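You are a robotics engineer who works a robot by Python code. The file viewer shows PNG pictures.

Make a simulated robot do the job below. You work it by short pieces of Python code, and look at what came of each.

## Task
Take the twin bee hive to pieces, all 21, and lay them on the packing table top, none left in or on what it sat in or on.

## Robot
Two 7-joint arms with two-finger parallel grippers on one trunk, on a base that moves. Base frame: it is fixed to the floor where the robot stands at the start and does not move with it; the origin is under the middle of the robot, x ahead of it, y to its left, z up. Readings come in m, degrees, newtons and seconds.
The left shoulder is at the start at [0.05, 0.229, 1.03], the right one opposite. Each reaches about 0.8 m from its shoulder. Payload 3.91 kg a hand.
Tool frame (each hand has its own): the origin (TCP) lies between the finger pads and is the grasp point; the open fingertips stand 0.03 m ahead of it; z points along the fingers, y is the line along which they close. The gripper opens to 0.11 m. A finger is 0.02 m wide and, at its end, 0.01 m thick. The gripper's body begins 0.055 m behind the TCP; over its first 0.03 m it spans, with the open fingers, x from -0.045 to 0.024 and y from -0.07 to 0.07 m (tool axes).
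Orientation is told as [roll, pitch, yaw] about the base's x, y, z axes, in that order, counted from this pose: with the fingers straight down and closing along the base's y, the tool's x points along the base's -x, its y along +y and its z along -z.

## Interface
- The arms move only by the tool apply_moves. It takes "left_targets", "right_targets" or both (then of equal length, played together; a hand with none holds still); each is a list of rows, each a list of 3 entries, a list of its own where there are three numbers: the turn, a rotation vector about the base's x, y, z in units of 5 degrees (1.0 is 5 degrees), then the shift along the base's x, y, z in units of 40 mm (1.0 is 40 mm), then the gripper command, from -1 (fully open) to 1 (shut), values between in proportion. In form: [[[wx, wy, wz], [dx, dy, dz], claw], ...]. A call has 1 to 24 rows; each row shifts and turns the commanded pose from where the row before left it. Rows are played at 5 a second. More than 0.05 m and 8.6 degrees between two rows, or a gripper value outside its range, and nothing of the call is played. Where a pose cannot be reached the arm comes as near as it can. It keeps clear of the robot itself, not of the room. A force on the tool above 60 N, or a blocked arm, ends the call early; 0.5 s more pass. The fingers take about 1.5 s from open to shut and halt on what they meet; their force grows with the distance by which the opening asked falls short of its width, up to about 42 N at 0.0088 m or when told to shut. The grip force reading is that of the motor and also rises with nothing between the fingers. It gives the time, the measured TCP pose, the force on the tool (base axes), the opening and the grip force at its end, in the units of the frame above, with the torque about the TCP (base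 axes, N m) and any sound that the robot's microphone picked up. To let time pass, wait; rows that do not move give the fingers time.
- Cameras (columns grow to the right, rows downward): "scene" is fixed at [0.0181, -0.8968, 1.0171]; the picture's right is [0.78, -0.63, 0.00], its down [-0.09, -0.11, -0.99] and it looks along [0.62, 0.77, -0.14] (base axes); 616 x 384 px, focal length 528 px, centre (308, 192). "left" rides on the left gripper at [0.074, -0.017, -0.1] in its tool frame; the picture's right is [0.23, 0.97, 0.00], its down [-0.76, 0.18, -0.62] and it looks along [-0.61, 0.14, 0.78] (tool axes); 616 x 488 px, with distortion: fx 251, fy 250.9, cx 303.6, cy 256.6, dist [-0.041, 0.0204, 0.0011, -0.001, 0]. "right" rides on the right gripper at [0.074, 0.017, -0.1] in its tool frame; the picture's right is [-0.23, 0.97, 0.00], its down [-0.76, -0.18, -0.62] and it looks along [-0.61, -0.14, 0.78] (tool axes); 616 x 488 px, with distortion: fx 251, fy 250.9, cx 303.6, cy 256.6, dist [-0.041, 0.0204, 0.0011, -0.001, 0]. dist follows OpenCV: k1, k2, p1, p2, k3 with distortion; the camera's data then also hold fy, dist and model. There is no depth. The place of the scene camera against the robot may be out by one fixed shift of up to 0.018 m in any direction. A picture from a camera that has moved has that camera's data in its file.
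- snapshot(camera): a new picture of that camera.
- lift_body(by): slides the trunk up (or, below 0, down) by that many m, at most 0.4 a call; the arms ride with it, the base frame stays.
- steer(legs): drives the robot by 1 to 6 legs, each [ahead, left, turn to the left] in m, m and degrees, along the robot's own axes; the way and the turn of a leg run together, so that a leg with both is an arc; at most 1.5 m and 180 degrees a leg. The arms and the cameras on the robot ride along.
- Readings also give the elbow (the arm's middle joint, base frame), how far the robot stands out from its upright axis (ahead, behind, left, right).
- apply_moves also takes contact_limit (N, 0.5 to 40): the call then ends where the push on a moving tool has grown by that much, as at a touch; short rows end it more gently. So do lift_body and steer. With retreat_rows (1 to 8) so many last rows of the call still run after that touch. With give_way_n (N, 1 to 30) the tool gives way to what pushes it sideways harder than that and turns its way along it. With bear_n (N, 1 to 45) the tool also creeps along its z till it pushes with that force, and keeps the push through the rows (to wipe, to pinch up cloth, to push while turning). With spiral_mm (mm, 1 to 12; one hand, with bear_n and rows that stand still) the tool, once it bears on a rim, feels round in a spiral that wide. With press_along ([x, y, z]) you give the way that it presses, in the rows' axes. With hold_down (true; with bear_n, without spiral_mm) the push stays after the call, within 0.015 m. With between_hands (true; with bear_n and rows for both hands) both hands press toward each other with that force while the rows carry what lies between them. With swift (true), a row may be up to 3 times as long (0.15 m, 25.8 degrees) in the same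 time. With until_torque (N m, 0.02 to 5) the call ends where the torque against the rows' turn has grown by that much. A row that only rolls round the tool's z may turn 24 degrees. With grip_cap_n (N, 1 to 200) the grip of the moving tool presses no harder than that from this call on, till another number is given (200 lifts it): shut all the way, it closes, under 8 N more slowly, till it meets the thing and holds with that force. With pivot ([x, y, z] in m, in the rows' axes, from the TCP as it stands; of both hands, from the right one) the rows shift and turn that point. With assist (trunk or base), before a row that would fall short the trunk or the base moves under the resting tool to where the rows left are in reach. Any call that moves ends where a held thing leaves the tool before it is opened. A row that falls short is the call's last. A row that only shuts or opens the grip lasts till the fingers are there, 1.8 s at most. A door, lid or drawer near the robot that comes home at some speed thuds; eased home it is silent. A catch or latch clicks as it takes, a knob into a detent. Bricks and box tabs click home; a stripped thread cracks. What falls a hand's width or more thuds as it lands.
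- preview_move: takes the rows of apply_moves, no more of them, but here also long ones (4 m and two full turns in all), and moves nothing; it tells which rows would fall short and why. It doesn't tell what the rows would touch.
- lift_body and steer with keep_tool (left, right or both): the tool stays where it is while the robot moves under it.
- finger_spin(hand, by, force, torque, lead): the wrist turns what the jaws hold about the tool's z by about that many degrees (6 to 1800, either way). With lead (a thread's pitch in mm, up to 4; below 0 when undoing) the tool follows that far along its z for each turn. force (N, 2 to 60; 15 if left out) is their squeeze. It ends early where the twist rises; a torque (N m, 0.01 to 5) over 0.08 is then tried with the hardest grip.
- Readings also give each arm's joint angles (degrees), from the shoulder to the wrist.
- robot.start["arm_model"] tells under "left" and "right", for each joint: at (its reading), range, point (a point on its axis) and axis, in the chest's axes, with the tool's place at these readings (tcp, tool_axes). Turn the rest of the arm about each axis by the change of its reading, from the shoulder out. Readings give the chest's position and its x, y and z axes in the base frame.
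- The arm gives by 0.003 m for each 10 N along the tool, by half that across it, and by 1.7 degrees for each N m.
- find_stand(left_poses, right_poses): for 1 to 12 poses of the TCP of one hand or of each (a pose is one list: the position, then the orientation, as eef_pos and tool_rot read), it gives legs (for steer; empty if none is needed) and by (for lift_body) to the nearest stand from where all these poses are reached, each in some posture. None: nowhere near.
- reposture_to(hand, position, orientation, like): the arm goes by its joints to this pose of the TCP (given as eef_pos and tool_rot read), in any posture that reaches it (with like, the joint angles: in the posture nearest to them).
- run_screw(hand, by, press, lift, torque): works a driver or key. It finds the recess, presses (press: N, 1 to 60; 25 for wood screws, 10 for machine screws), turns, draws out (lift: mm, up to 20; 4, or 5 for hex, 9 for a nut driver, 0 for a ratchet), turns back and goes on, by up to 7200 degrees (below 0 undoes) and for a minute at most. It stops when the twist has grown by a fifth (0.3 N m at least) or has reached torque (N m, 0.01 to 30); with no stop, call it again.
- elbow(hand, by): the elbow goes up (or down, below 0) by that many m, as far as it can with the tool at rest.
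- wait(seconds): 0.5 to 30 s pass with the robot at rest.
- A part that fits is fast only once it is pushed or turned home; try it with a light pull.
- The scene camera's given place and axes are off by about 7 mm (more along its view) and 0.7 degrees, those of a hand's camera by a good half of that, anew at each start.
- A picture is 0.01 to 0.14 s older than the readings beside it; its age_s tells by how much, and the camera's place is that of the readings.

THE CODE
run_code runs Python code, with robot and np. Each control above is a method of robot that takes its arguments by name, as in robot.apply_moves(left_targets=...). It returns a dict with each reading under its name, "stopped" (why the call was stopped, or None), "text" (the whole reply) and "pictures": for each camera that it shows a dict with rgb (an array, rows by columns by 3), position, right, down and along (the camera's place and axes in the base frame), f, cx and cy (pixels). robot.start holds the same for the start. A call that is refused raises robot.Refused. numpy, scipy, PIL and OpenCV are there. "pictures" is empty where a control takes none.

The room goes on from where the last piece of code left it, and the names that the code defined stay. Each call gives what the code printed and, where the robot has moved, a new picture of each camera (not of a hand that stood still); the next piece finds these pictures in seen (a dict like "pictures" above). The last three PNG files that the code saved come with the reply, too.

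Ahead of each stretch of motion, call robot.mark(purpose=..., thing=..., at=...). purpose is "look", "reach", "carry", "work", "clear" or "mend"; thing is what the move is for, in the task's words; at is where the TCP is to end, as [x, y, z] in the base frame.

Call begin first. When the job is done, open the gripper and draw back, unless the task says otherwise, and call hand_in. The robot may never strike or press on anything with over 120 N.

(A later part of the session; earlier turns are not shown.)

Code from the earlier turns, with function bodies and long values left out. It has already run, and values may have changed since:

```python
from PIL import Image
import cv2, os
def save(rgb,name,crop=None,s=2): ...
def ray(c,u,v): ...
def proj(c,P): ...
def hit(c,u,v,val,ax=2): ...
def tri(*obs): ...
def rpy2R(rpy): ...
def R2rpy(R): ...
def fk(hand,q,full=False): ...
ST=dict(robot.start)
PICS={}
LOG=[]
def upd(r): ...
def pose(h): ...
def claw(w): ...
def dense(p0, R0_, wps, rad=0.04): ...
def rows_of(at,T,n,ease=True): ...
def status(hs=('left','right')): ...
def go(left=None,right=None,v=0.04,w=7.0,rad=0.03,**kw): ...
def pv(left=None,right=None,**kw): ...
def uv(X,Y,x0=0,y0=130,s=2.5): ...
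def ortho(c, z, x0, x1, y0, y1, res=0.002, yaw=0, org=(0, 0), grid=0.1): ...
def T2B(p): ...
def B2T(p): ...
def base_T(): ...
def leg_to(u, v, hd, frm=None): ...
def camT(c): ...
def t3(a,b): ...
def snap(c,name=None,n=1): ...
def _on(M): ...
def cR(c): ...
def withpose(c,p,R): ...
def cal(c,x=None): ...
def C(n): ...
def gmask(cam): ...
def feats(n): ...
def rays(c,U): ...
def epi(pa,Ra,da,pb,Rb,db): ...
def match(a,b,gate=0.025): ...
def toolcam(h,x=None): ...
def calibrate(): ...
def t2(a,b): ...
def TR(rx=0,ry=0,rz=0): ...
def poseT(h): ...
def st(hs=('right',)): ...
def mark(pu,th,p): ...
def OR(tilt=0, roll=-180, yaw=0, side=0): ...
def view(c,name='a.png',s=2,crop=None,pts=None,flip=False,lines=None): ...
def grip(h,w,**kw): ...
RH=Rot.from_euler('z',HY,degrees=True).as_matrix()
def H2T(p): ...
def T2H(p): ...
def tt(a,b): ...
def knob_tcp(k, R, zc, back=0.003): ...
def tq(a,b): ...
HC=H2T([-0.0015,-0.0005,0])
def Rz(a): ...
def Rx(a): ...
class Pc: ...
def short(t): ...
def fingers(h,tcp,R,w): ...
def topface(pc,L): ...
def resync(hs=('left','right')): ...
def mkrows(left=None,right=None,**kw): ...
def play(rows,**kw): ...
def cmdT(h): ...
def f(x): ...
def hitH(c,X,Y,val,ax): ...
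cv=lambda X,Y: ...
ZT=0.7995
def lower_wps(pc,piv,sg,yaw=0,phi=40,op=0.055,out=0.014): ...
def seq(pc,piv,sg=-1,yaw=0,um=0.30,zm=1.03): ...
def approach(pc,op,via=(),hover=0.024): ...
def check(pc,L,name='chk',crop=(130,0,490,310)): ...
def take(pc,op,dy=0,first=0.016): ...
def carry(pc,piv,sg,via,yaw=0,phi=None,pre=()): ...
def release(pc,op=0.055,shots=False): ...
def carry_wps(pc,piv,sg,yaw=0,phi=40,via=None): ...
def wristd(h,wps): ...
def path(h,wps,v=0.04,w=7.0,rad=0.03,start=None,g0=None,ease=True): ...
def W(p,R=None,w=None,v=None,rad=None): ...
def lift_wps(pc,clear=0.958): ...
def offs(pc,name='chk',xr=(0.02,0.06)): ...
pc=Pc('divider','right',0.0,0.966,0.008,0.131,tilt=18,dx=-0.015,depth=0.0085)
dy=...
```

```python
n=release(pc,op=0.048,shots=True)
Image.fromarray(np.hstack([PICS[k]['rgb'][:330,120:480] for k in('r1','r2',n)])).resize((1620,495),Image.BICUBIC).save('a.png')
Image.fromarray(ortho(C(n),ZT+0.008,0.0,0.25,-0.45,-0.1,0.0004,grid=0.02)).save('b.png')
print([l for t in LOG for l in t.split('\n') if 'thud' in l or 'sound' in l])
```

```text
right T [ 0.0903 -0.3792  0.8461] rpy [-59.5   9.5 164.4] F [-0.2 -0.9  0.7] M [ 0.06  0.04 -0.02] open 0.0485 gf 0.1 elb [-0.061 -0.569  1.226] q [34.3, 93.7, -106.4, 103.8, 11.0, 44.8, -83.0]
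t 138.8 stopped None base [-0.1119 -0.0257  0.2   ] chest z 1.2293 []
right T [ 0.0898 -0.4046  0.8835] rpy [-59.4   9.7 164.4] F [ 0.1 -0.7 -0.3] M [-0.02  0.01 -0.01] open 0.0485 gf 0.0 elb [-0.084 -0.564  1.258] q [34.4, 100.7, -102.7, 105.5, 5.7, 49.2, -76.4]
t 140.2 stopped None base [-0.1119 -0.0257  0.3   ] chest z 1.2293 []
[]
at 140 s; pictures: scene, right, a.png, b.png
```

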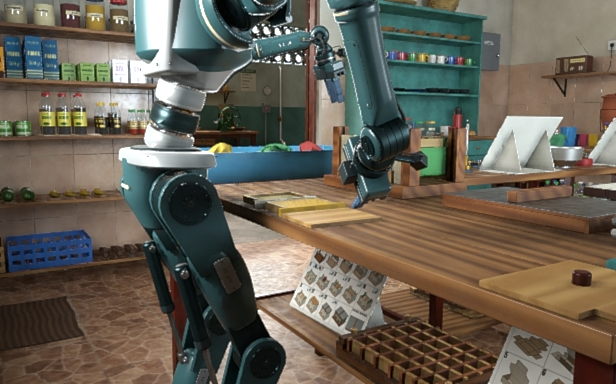

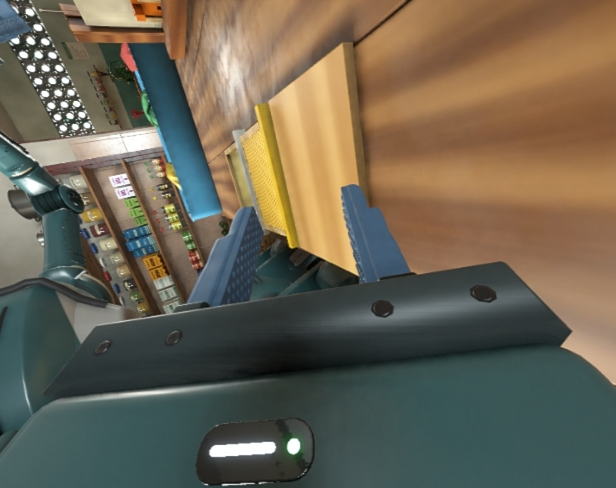

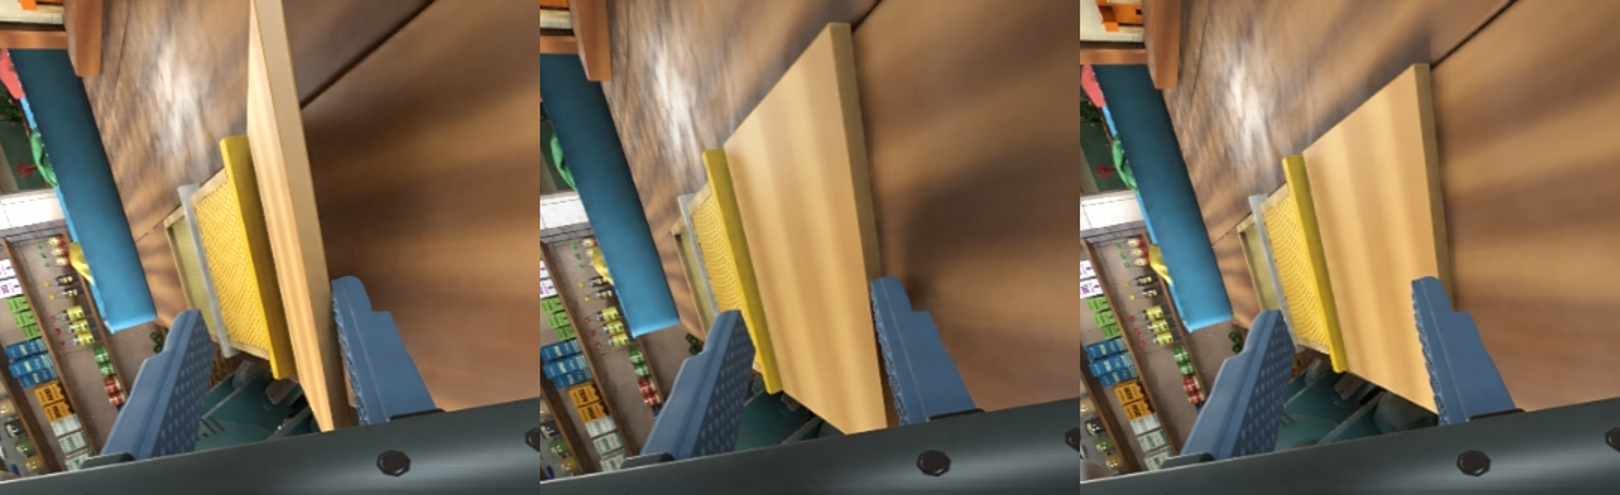

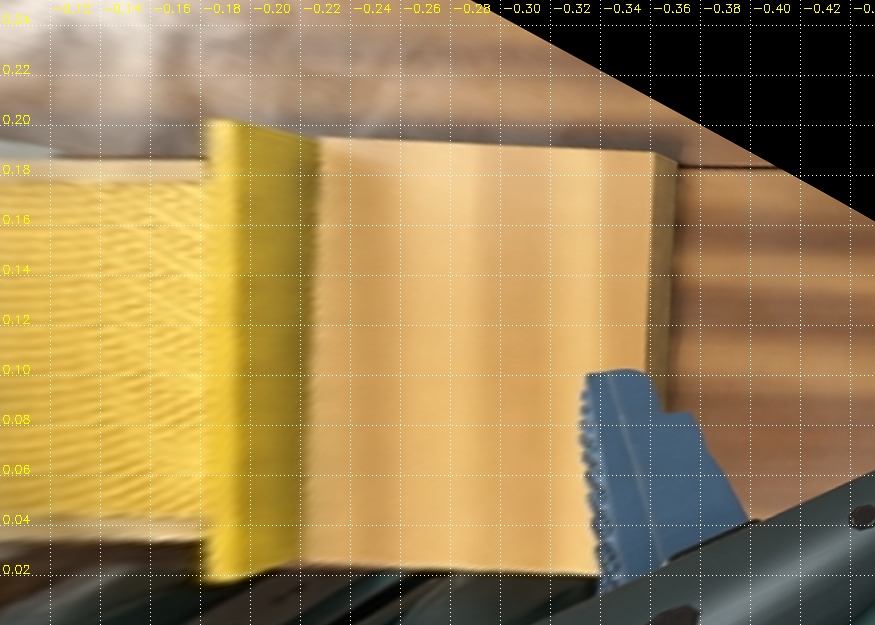

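```python
pc=Pc('red frame (right)','right',-0.023,0.956,0.018,0.104,depth=0.015)
if approach(pc,0.028,via=[([0.24,-0.36,0.96],0.25),([0.38,-0.08,1.06],0.9)]):
    check(pc,0.167);dy=offs(pc)
    if abs(dy)<0.0035 and take(pc,0.026,dy):
        pre,z=lift_wps(pc);pc.off=(0.03,0,0.04)
        if carry(pc,(0.112,-0.385),1,[([0.31,-0.09,z-0.01],0.25),([0.20,-0.41,1.0],0.95)],pre=pre,phi=34):
            n=release(pc)
            Image.fromarray(ortho(C(n),ZT+0.018,0.0,0.25,-0.56,-0.2,0.0004,grid=0.02)).save('b.png')
```

```text
right T [ 0.5341 -0.0184  0.9958] rpy [  -0.1   20.  -178.7] F [-0.1 -0.   0.6] M [ 0.01  0.   -0.01] open 0.0283 gf 0.0 elb [ 0.244 -0.219  1.166] q [76.9, -3.2, -71.9, 44.3, -126.5, 78.9, 44.7]
t 144.4 stopped None base [-0.1119 -0.0257  0.2   ] chest z 1.2293 []
tcp in piece frame [-0.0079 -0.0019  0.0398] cam-based [-0.0081 -0.0007  0.0412] want [-0.0075  0.      0.0166]
bar at 0.0016 score 113.2 -> dy 0.0023
right T [ 0.5333 -0.014   0.9735] rpy [   0.    20.  -178.8] F [0.1 0.2 0.7] M [0.   0.   0.01] open 0.0255 gf 0.1 elb [ 0.242 -0.214  1.156] q [75.2, -4.6, -72.9, 41.7, -127.2, 76.2, 44.5]
t 146.4 stopped None base [-0.1119 -0.0257  0.2   ] chest z 1.2293 []
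right T [ 0.5341 -0.0145  0.9724] rpy [   0.    20.  -178.7] F [-0.3 -2.4  1.1] M [-0.06 -0.01  0.03] open 0.0172 gf 42.3 elb [ 0.242 -0.214  1.156] q [75.2, -4.5, -72.9, 41.8, -127.2, 76.3, 44.4]
t 146.9 stopped None base [-0.112  -0.0258  0.2   ] chest z 1.2293 []
right T [ 0.5332 -0.0129  0.989 ] rpy [  -0.1   19.9 -178.5] F [-0.4 -0.2 -1.1] M [-0.03 -0.   -0.02] open 0.0174 gf 41.9 elb [ 0.241 -0.211  1.163] q [76.5, -4.4, -72.4, 42.5, -126.6, 77.7, 44.5]
t 148.3 stopped None base [-0.1119 -0.0257  0.3   ] chest z 1.2293 []
right T [ 0.104  -0.4806  0.8739] rpy [-57.7  11.1 163. ] F [ 0.7  0.5 -1.5] M [-0.07  0.02  0.  ] open 0.0174 gf 41.8 elb [-0.08  -0.566  1.242] q [46.2, 98.5, -111.7, 89.6, 3.6, 59.8, -73.1]
t 154.9 stopped None base [-0.1119 -0.0257  0.2   ] chest z 1.2291 []
right T [ 0.1043 -0.4941  0.8492] rpy [-57.7  11.1 163. ] F [-0.2 -0.3 -0.5] M [ 0.01 -0.04  0.  ] open 0.055 gf 0.2 elb [-0.062 -0.567  1.222] q [44.9, 93.3, -114.4, 82.3, 8.0, 62.6, -77.2]
t 157.2 stopped None base [-0.1119 -0.0257  0.2   ] chest z 1.2291 []
right T [ 0.1025 -0.5185  0.8852] rpy [-57.7  11.1 163. ] F [ 0.2 -0.1 -0.7] M [ 0.02  0.02 -0.02] open 0.055 gf 0.2 elb [-0.084 -0.564  1.244] q [45.6, 98.5, -110.2, 82.3, 2.9, 67.0, -71.6]
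t 158.6 stopped None base [-0.1119 -0.0257  0.3   ] chest z 1.2291 []
at 159 s; pictures: scene, right, a.png, b.png
```

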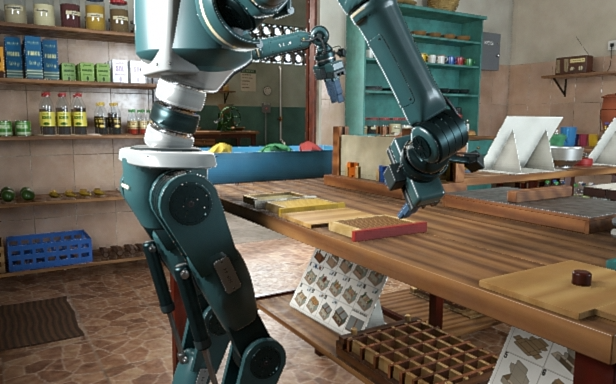

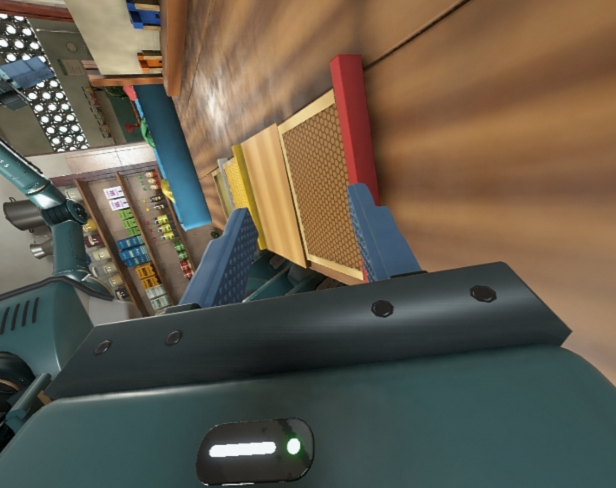

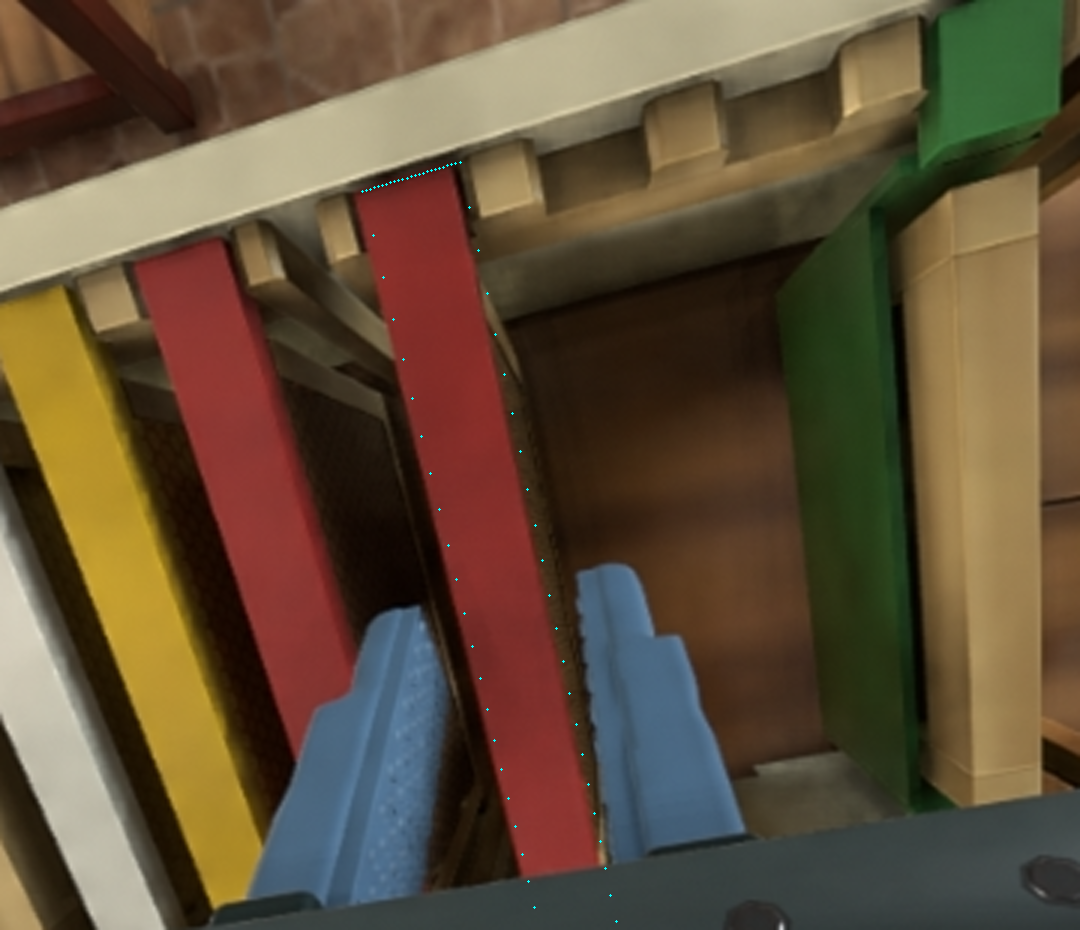

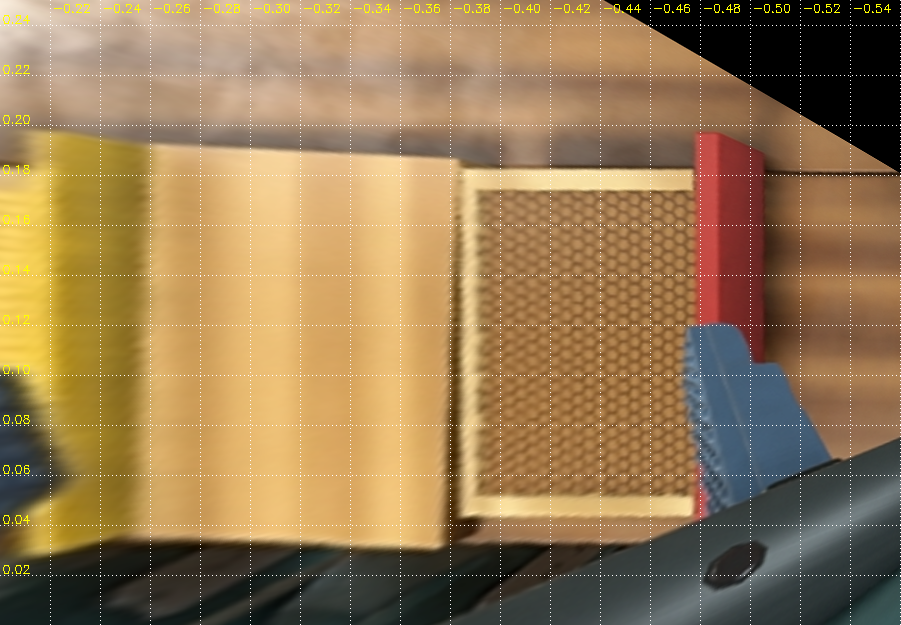

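```python
pc=Pc('feeder insert (right)','right',-0.121,0.956,0.014,0.099,depth=0.016)
if approach(pc,0.028,via=[([0.24,-0.47,0.97],0.25),([0.39,-0.17,1.07],0.9)]):
    check(pc,0.119);dy=offs(pc,xr=(0.015,0.045))
    if abs(dy)<0.0035 and take(pc,0.024,dy):
        pre,z=lift_wps(pc);go(right=pre[:1],v=0.016);st()
        snap('scene','S20',3);view('S20','c.png',6,(310,40,490,210))
        c=C('S20');p,_=poseT('right');top=p-pc.R@pc.g;print(top,proj(c,[top,top-[0,0,pc.H]])*6-[310*6,240])
        snap('right','R20',3)
```

```text
right T [ 0.5358 -0.114   0.9969] rpy [  -0.3   20.1 -178.8] F [ 0.1  0.4 -0.2] M [ 0.01 -0.02 -0.02] open 0.0279 gf 0.1 elb [ 0.242 -0.31   1.163] q [77.0, 13.7, -75.3, 59.3, -120.3, 78.3, 43.6]
t 162.9 stopped None base [-0.1119 -0.0257  0.2   ] chest z 1.2289 []
tcp in piece frame [-0.0088  0.0004  0.0409] cam-based [-0.0078 -0.0001  0.0422] want [-0.0075  0.      0.0156]
bar at -0.0014 score 162.5 -> dy -0.0013
right T [ 0.5377 -0.1146  0.9715] rpy [  -0.3   20.1 -178.8] F [-0.4 -0.6 -1.2] M [ 0.01 -0.01 -0.02] open 0.0249 gf 0.0 elb [ 0.241 -0.307  1.153] q [74.9, 13.4, -76.2, 57.8, -121.2, 75.5, 43.2]
t 164.4 stopped None base [-0.1119 -0.0257  0.3   ] chest z 1.2289 []
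right T [ 0.5377 -0.1146  0.9715] rpy [  -0.3   20.2 -178.8] F [ 0.5 -0.2 -0.2] M [ 0.01  0.01 -0.02] open 0.013 gf 42.1 elb [ 0.241 -0.307  1.153] q [74.9, 13.4, -76.2, 57.8, -121.2, 75.5, 43.2]
t 165.2 stopped None base [-0.1119 -0.0257  0.2   ] chest z 1.2289 []
right T [ 0.5374 -0.1148  0.9864] rpy [  -0.3   20.1 -178.8] F [ 0.4 -0.9 -0.7] M [-0.01  0.01  0.  ] open 0.013 gf 41.5 elb [ 0.243 -0.312  1.16 ] q [76.2, 13.7, -75.7, 58.7, -120.6, 77.1, 43.3]
t 166.6 stopped None base [-0.1119 -0.0257  0.3   ] chest z 1.2289 []
right T [ 0.5354 -0.1155  1.1067] rpy [  -0.3   20.1 -178.8] F [-0.1 -0.6  0.2] M [-0.03 -0.03  0.  ] open 0.013 gf 41.9 elb [ 0.246 -0.308  1.218] q [87.1, 13.5, -71.8, 59.5, -115.0, 88.4, 41.8]
t 168.5 stopped None base [-0.1119 -0.0257  0.2   ] chest z 1.2289 []
[ 0.543  -0.1153  1.0911] [[706.8954 291.5245]
 [699.2858 511.7481]]
at 169 s; pictures: scene, right, b.png, a.png, c.png
```

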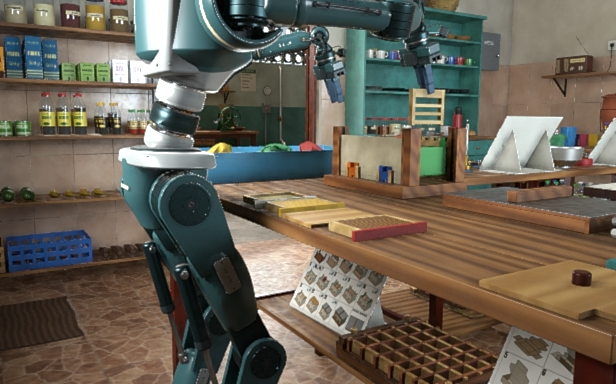

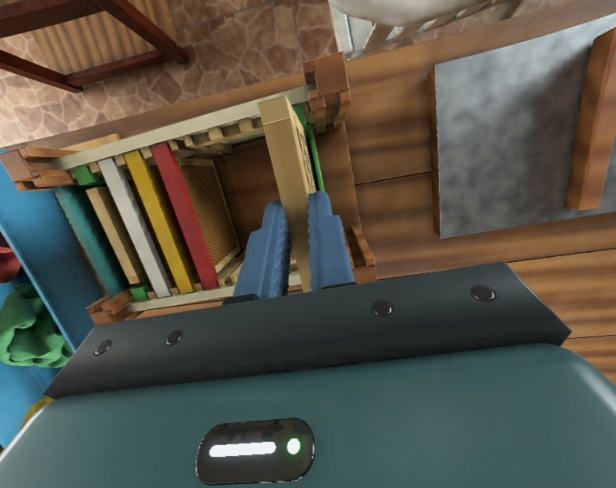

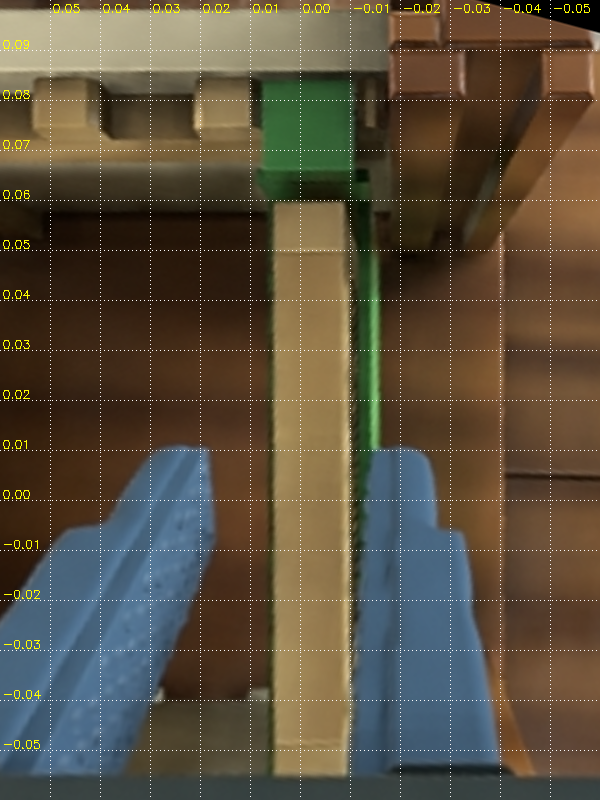

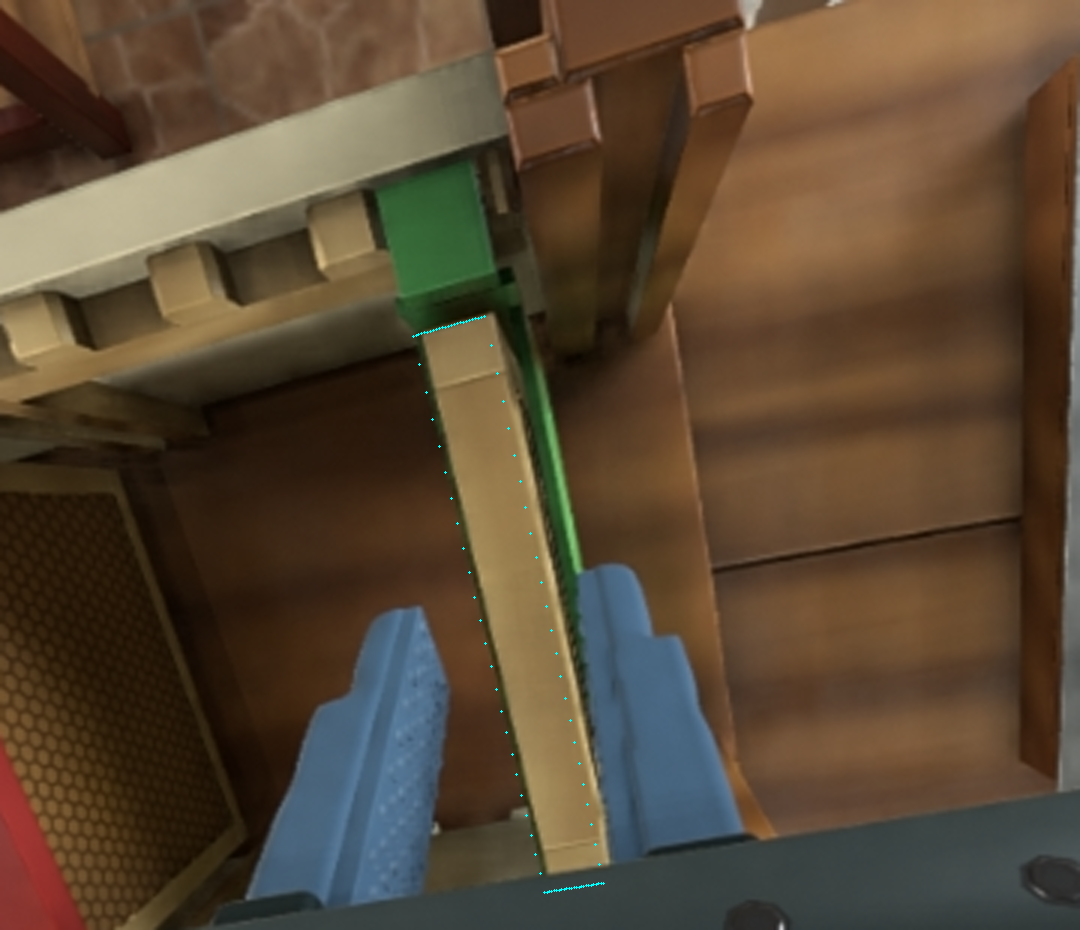

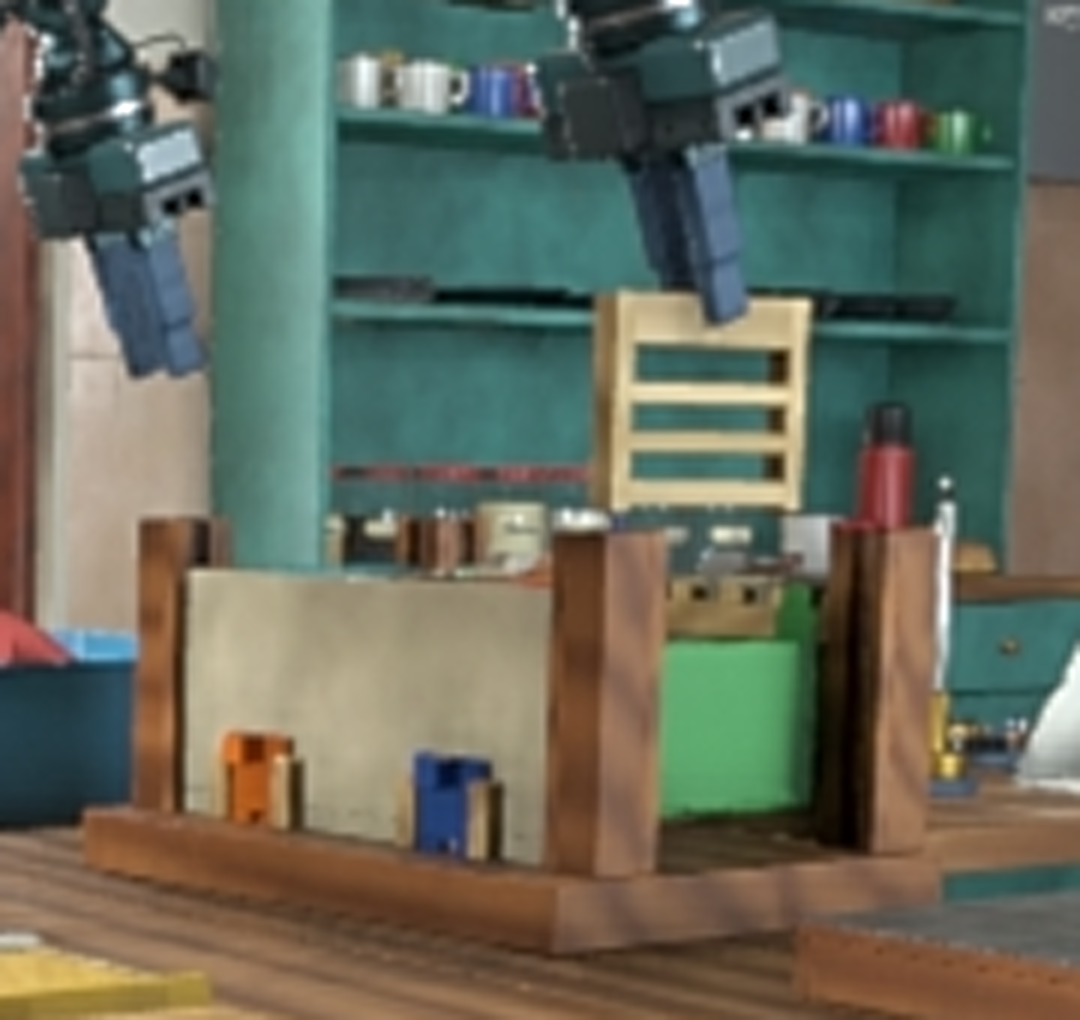

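```python
pc.H=0.098;pc.name='feeder ladder (right)';pc.off=(0,0,0.04)
p=cmdT('right')
if carry(pc,(0.235,-0.695),1,[([0.44,-0.22,1.135],0.1),([0.22,-0.62,1.02],0.85)],yaw=-90,phi=35):
    n=release(pc,op=0.05)
    Image.fromarray(ortho(C(n),ZT+0.014,0.0,0.45,-0.95,-0.45,0.0006,grid=0.05)).save('b.png')
```

```text
right T [ 0.1477 -0.6873  0.871 ] rpy [-56.9  11.4  73.1] F [ 0.6  0.1 -0.6] M [0.02 0.   0.  ] open 0.013 gf 42.0 elb [-0.222 -0.502  1.137] q [114.1, 129.8, -142.9, 93.2, -146.4, 1.0, 113.4]
t 173.3 stopped None base [-0.1119 -0.0257  0.3   ] chest z 1.2278 []
right T [ 0.1321 -0.6872  0.8492] rpy [-56.9  11.4  73.1] F [ 0.2 -1.2  0. ] M [-0.03 -0.03 -0.01] open 0.0497 gf 0.2 elb [-0.226 -0.498  1.128] q [116.0, 131.4, -146.2, 90.3, -146.6, -2.3, 111.5]
t 175.2 stopped None base [-0.1119 -0.0257  0.3   ] chest z 1.2278 []
right T [ 0.1048 -0.6881  0.8849] rpy [-56.8  11.3  73.1] F [ 0.6 -0.5 -0.3] M [ 0.02  0.01 -0.01] open 0.0497 gf 0.1 elb [-0.247 -0.496  1.166] q [103.5, 132.3, -137.7, 96.0, -142.9, -4.0, 112.3]
t 176.6 stopped None base [-0.1119 -0.0257  0.3   ] chest z 1.2278 []
at 177 s; pictures: scene, right, b.png
```

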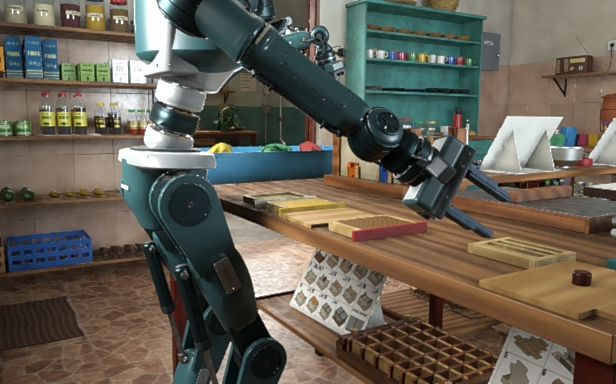

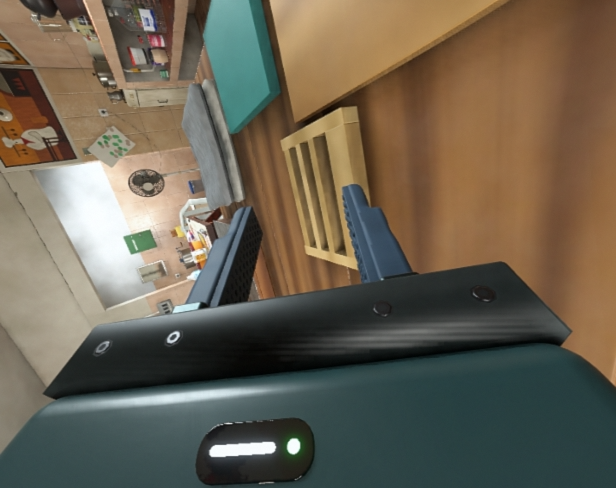

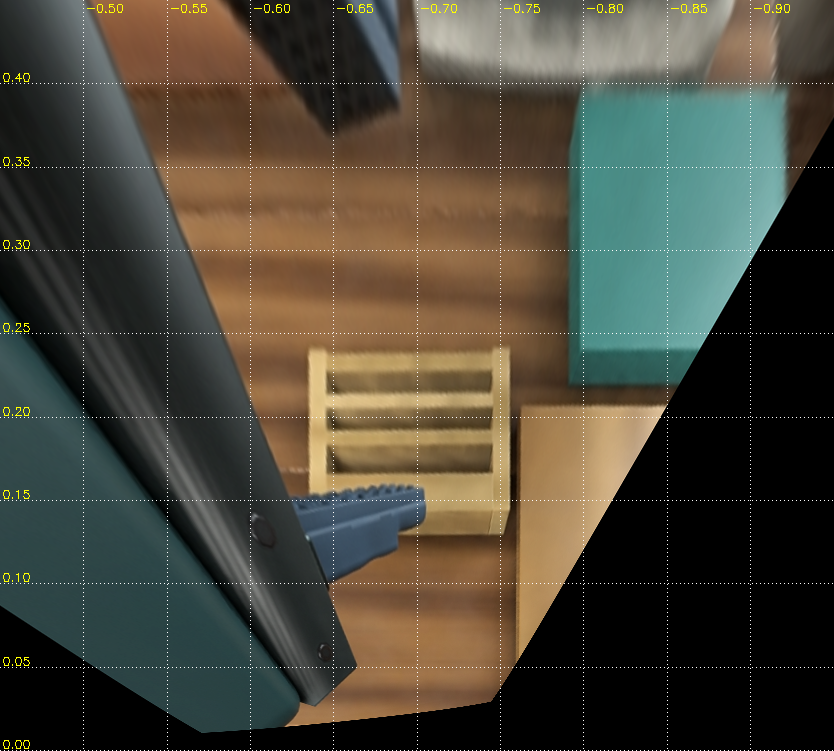

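```python
pc=Pc('green feeder (right)','right',-0.1215,0.933,0.025,0.079,depth=0.016,tilt=10)
if approach(pc,0.04,via=[([0.22,-0.60,0.99],0.3),([0.40,-0.22,1.07],0.95)],hover=0.04):
    check(pc,0.135);dy=offs(pc,xr=(0.015,0.045))
```

```text
right T [ 0.5418 -0.1146  0.9883] rpy [  -0.2   10.  -178.5] F [ 1.5 -0.4 -0.5] M [-0.01 -0.01 -0.02] open 0.0399 gf 0.1 elb [ 0.246 -0.263  1.166] q [76.5, 4.7, -66.1, 40.7, -121.0, 85.3, 31.1]
t 181.4 stopped None base [-0.1119 -0.0257  0.3   ] chest z 1.2287 []
tcp in piece frame [-0.0028  0.0002  0.0553] cam-based [-0.003  -0.0004  0.0572] want [-0.0038  0.      0.0153]
bar at -0.0015 score 137.8 -> dy -0.0011
at 181 s; pictures: scene, right, b.png, a.png
```

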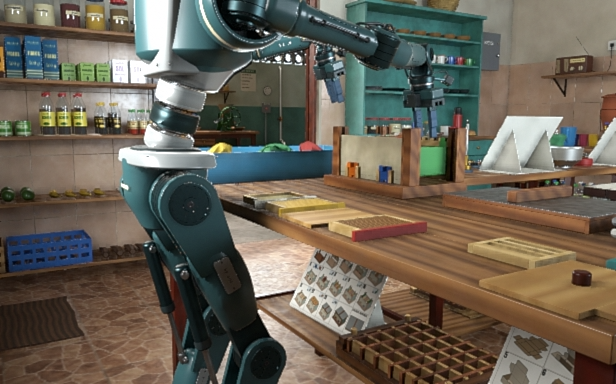

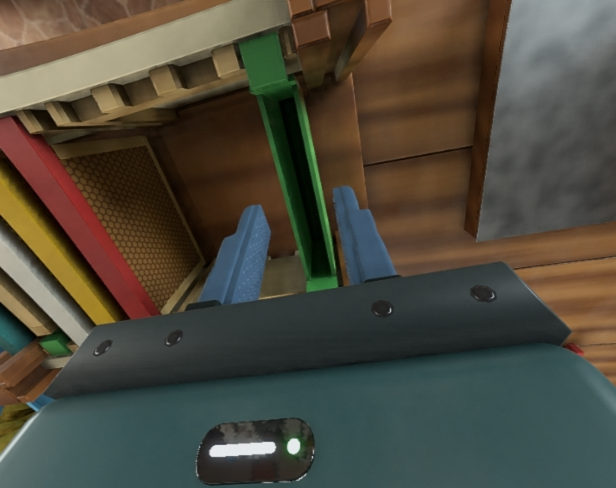

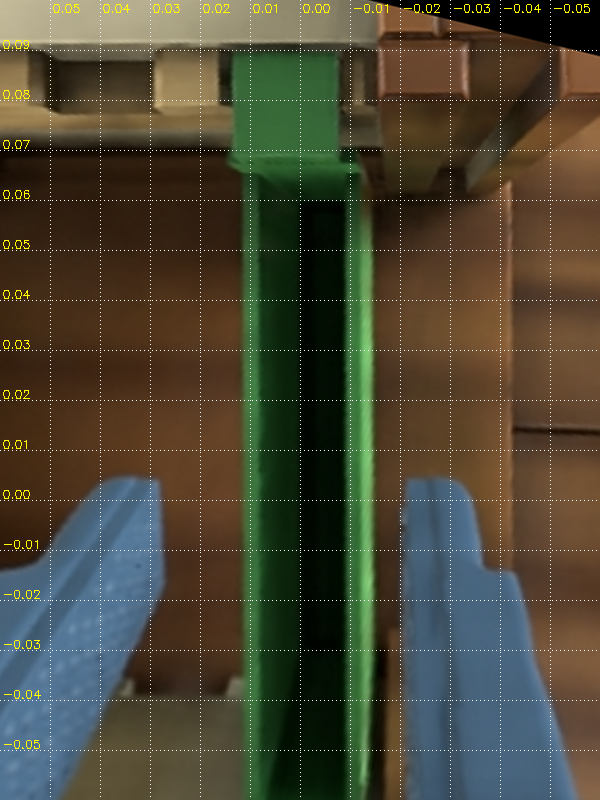

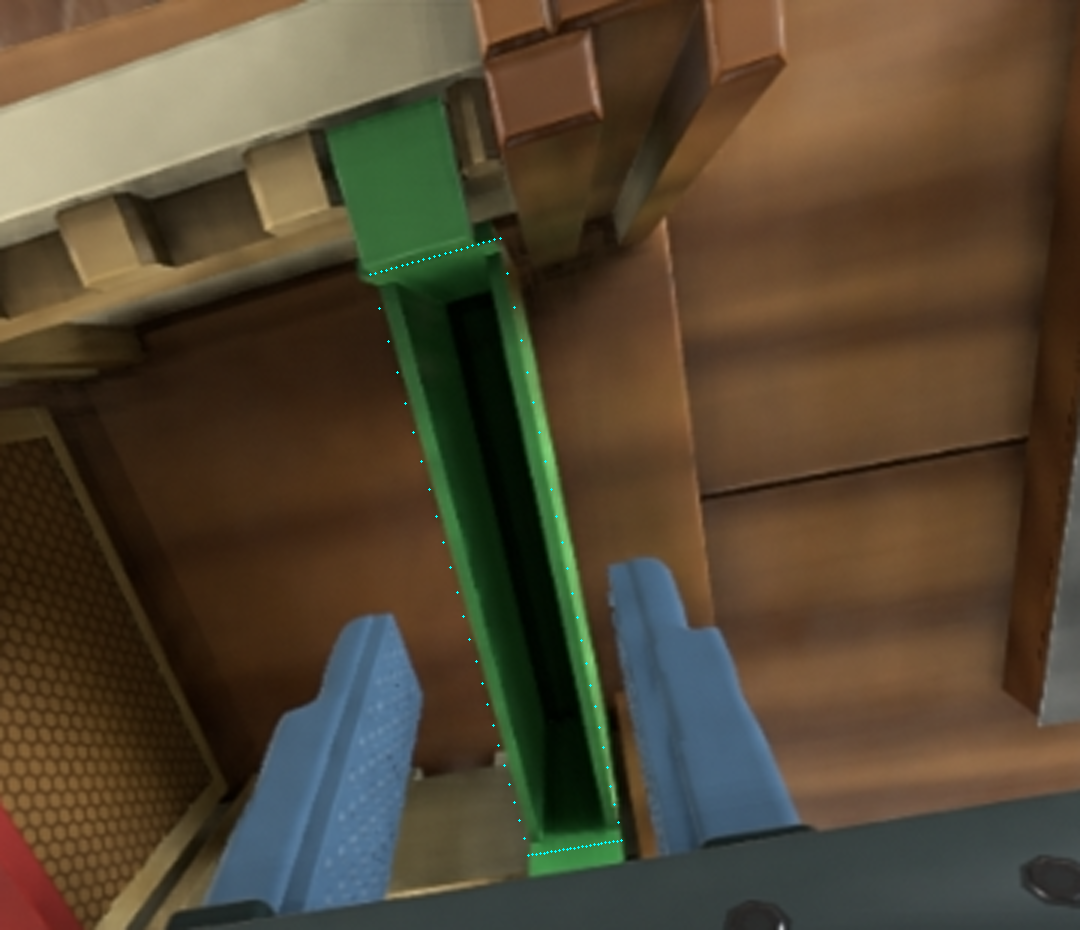

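```python
p=snap('right','tmp',8)['rgb'].astype(float)/255
save((np.clip(p**0.4*1.15,0,1)*255).astype(np.uint8),'a.png',(230,60,370,300),5)
```

```text
at 181 s; pictures: a.png
```

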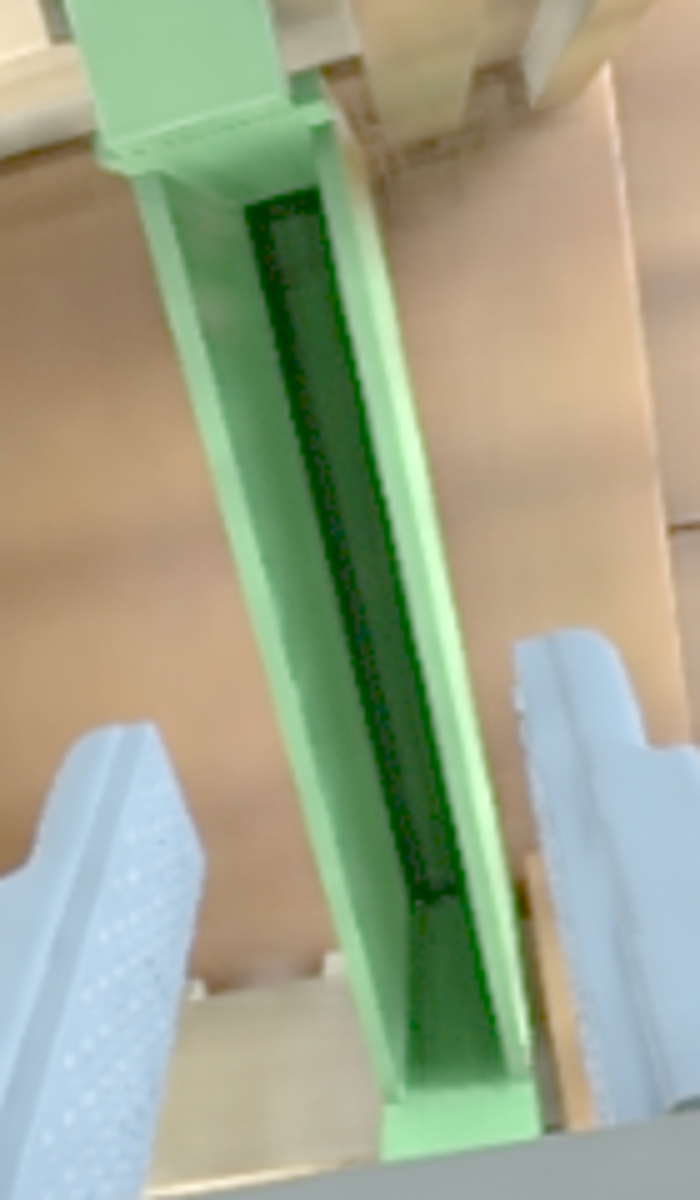

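```python
def take(pc,op,dy=0,first=0.016,cap=200):
    h=pc.h;g,Rg_=pc.tool();g=g+pc.R@np.array([0,dy,0])
    go(**{h:[W(g,Rg_,op)]},v=0.005,contact_limit=5,rad=0);st((h,))
    if ST['stopped']: return False
    grip(h,0,grip_cap_n=cap);st((h,))
    if abs(ST[h+'_opening']-pc.tau)>0.004: print('odd opening');return False
    mark('carry',pc.name,g+[0,0,pc.H+0.025])
    if first:
        go(**{h:[W(g+[0,0,first])]},v=0.005,contact_limit=10,rad=0);st((h,))
    return not ST['stopped']
pc.tau=pc.taub=0.023
if take(pc,0.034,-0.0003,cap=25):
    pre,z=lift_wps(pc);pc.off=(0.02,0,0.04)
    if carry(pc,(0.112,-0.509),1,[([0.31,-0.20,z-0.01],0.25),([0.18,-0.52,1.0],0.95)],pre=pre,phi=36):
        n=release(pc,op=0.055,shots=True)
        Image.fromarray(np.hstack([PICS[k]['rgb'][:330,120:480] for k in('r1','r2',n)])).resize((1620,495),Image.BICUBIC).save('a.png')
        Image.fromarray(ortho(C(n),ZT+0.023,0.0,0.27,-0.7,-0.35,0.0004,grid=0.02)).save('b.png')
```

```text
right T [ 0.5408 -0.114   0.9477] rpy [  -0.3   10.1 -178.5] F [-0.3 -0.   0.3] M [-0.02 -0.01 -0.05] open 0.0348 gf 0.1 elb [ 0.244 -0.255  1.151] q [73.6, 3.3, -67.2, 37.1, -121.8, 80.5, 29.9]
t 183.8 stopped None base [-0.1119 -0.0257  0.3   ] chest z 1.2287 []
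right T [ 0.5406 -0.1144  0.9475] rpy [  -0.2   10.1 -178.5] F [-0.7  1.1  0.3] M [-0.01  0.02 -0.02] open 0.0232 gf 24.4 elb [ 0.244 -0.255  1.145] q [73.5, 3.4, -67.3, 37.2, -121.8, 80.5, 30.0]
t 184.8 stopped None base [-0.1119 -0.0257  0.3   ] chest z 1.2287 []
right T [ 0.5413 -0.1155  0.9637] rpy [  -0.3   10.1 -178.5] F [-0.6  0.4 -0.7] M [-0.03  0.02 -0.02] open 0.0232 gf 24.5 elb [ 0.244 -0.26   1.152] q [74.8, 4.0, -67.0, 38.6, -121.3, 82.3, 30.4]
t 186.2 stopped None base [-0.1119 -0.0257  0.3   ] chest z 1.2287 []
right T [ 0.1091 -0.5791  0.8642] rpy [-54.4   5.6 171.7] F [ 1.  -0.6 -1. ] M [-0.    0.01  0.  ] open 0.0232 gf 24.1 elb [-0.041 -0.565  1.2  ] q [28.1, 87.7, -90.8, 58.2, -6.1, 82.7, -66.7]
t 192.5 stopped None base [-0.1119 -0.0257  0.3   ] chest z 1.2266 []
right T [ 0.1091 -0.592   0.8512] rpy [-54.5   5.6 171.5] F [-0.9 -1.3 -1.2] M [0.03 0.   0.  ] open 0.0551 gf 0.3 elb [-0.034 -0.563  1.176] q [27.1, 83.0, -91.1, 49.7, -5.2, 86.4, -68.2]
t 194.4 stopped None base [-0.1119 -0.0257  0.2   ] chest z 1.2266 []
right T [ 0.1088 -0.6157  0.8858] rpy [-54.4   5.6 171.6] F [0.  0.  0.6] M [0.02 0.03 0.01] open 0.0551 gf 0.0 elb [-0.035 -0.567  1.187] q [28.9, 85.5, -89.3, 46.7, -7.5, 92.2, -66.0]
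t 196.0 stopped None base [-0.1119 -0.0257  0.3   ] chest z 1.2266 []
at 196 s; pictures: scene, right, a.png, b.png
```

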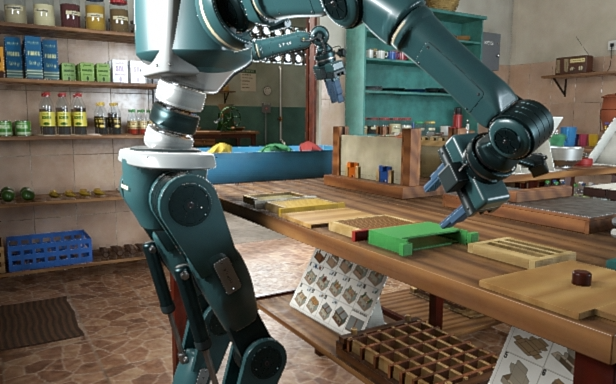

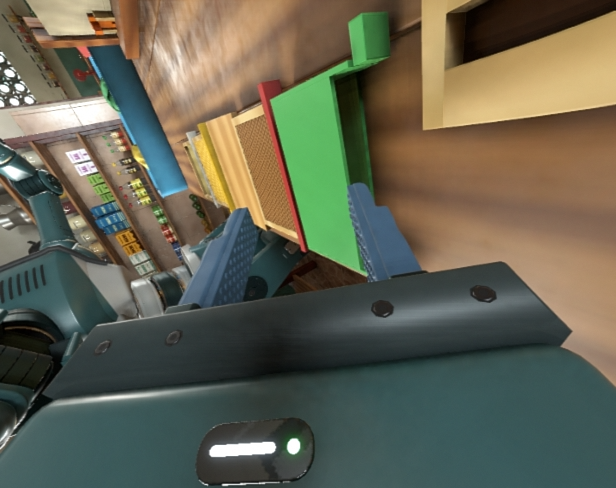

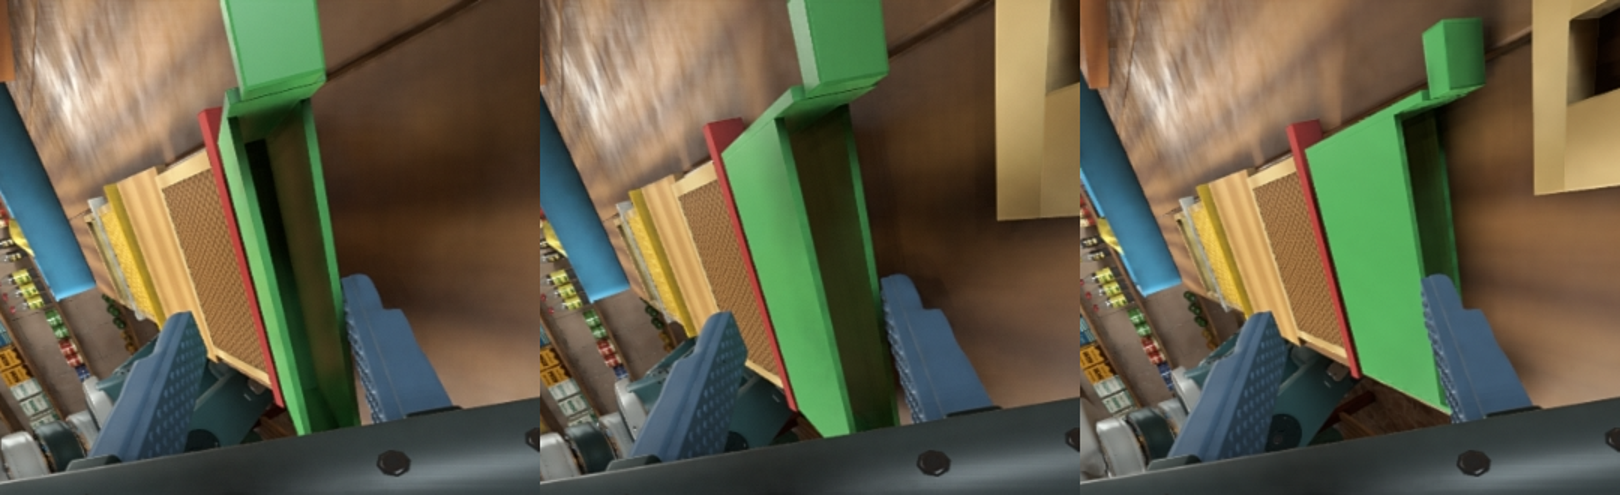

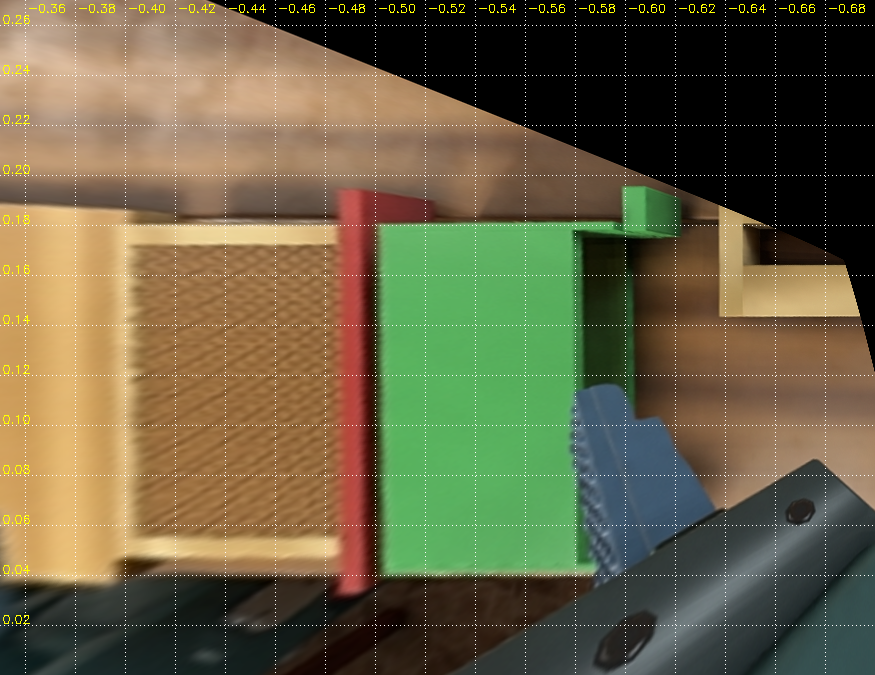

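```python
def orthoF(c,x,y0,y1,z0,z1,res=0.0002,grid=0.01):
    # view of the hive-frame plane x=const, as seen from the robot
    ys=np.arange(y1,y0,-res);zs=np.arange(z1,z0,-res);Z,Y=np.meshgrid(zs,ys,indexing='ij')
    P=np.stack([np.full_like(Y,x),Y,Z],-1).reshape(-1,3)@RH.T+HC
    U=proj(c,P).reshape(Y.shape+(2,)).astype(np.float32)-0.5
    im=cv2.remap(np.ascontiguousarray(c['rgb']),U[...,0],U[...,1],cv2.INTER_CUBIC)
    for g in np.arange(np.ceil(z0/grid)*grid,z1,grid):
        r_=int(round((z1-g)/res))
        if 0<=r_<im.shape[0]: im[r_,::5]=255;cv2.putText(im,'%.2f'%g,(2,r_-2),0,0.35,(255,255,0),1)
    for g in np.arange(np.ceil(y0/grid)*grid,y1,grid):
        c_=int(round((y1-g)/res))
        if 0<=c_<im.shape[1]: im[::5,c_]=255;cv2.putText(im,'%.2f'%g,(c_+2,12),0,0.35,(255,255,0),1)
    return im
Image.fromarray(np.vstack([orthoF(C(n),-0.105,-0.12,0.12,0.82,0.90) for n in('S20','L1','R1')])).save('a.png')
print([k for k in PICS if 'lay' in k])
a=cv2.resize(PICS['Rlay8']['rgb'][0:100,110:190],None,fx=8,fy=8,interpolation=cv2.INTER_CUBIC)
b=cv2.resize(PICS['R2']['rgb'][0:50,335:415],None,fx=8,fy=8,interpolation=cv2.INTER_CUBIC)
c_=cv2.resize(PICS['L2']['rgb'][0:50,195:275],None,fx=8,fy=8,interpolation=cv2.INTER_CUBIC)
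Image.fromarray(np.hstack([a,np.vstack([b,c_])])).save('b.png')
view('S20','c.png',16,(338,152,402,194))
```

```text
['Rlay5', 'Rlay6', 'Rlay7', 'Rlay8', 'Rlay9', 'Rlay10']
at 196 s; pictures: a.png, b.png, c.png
```

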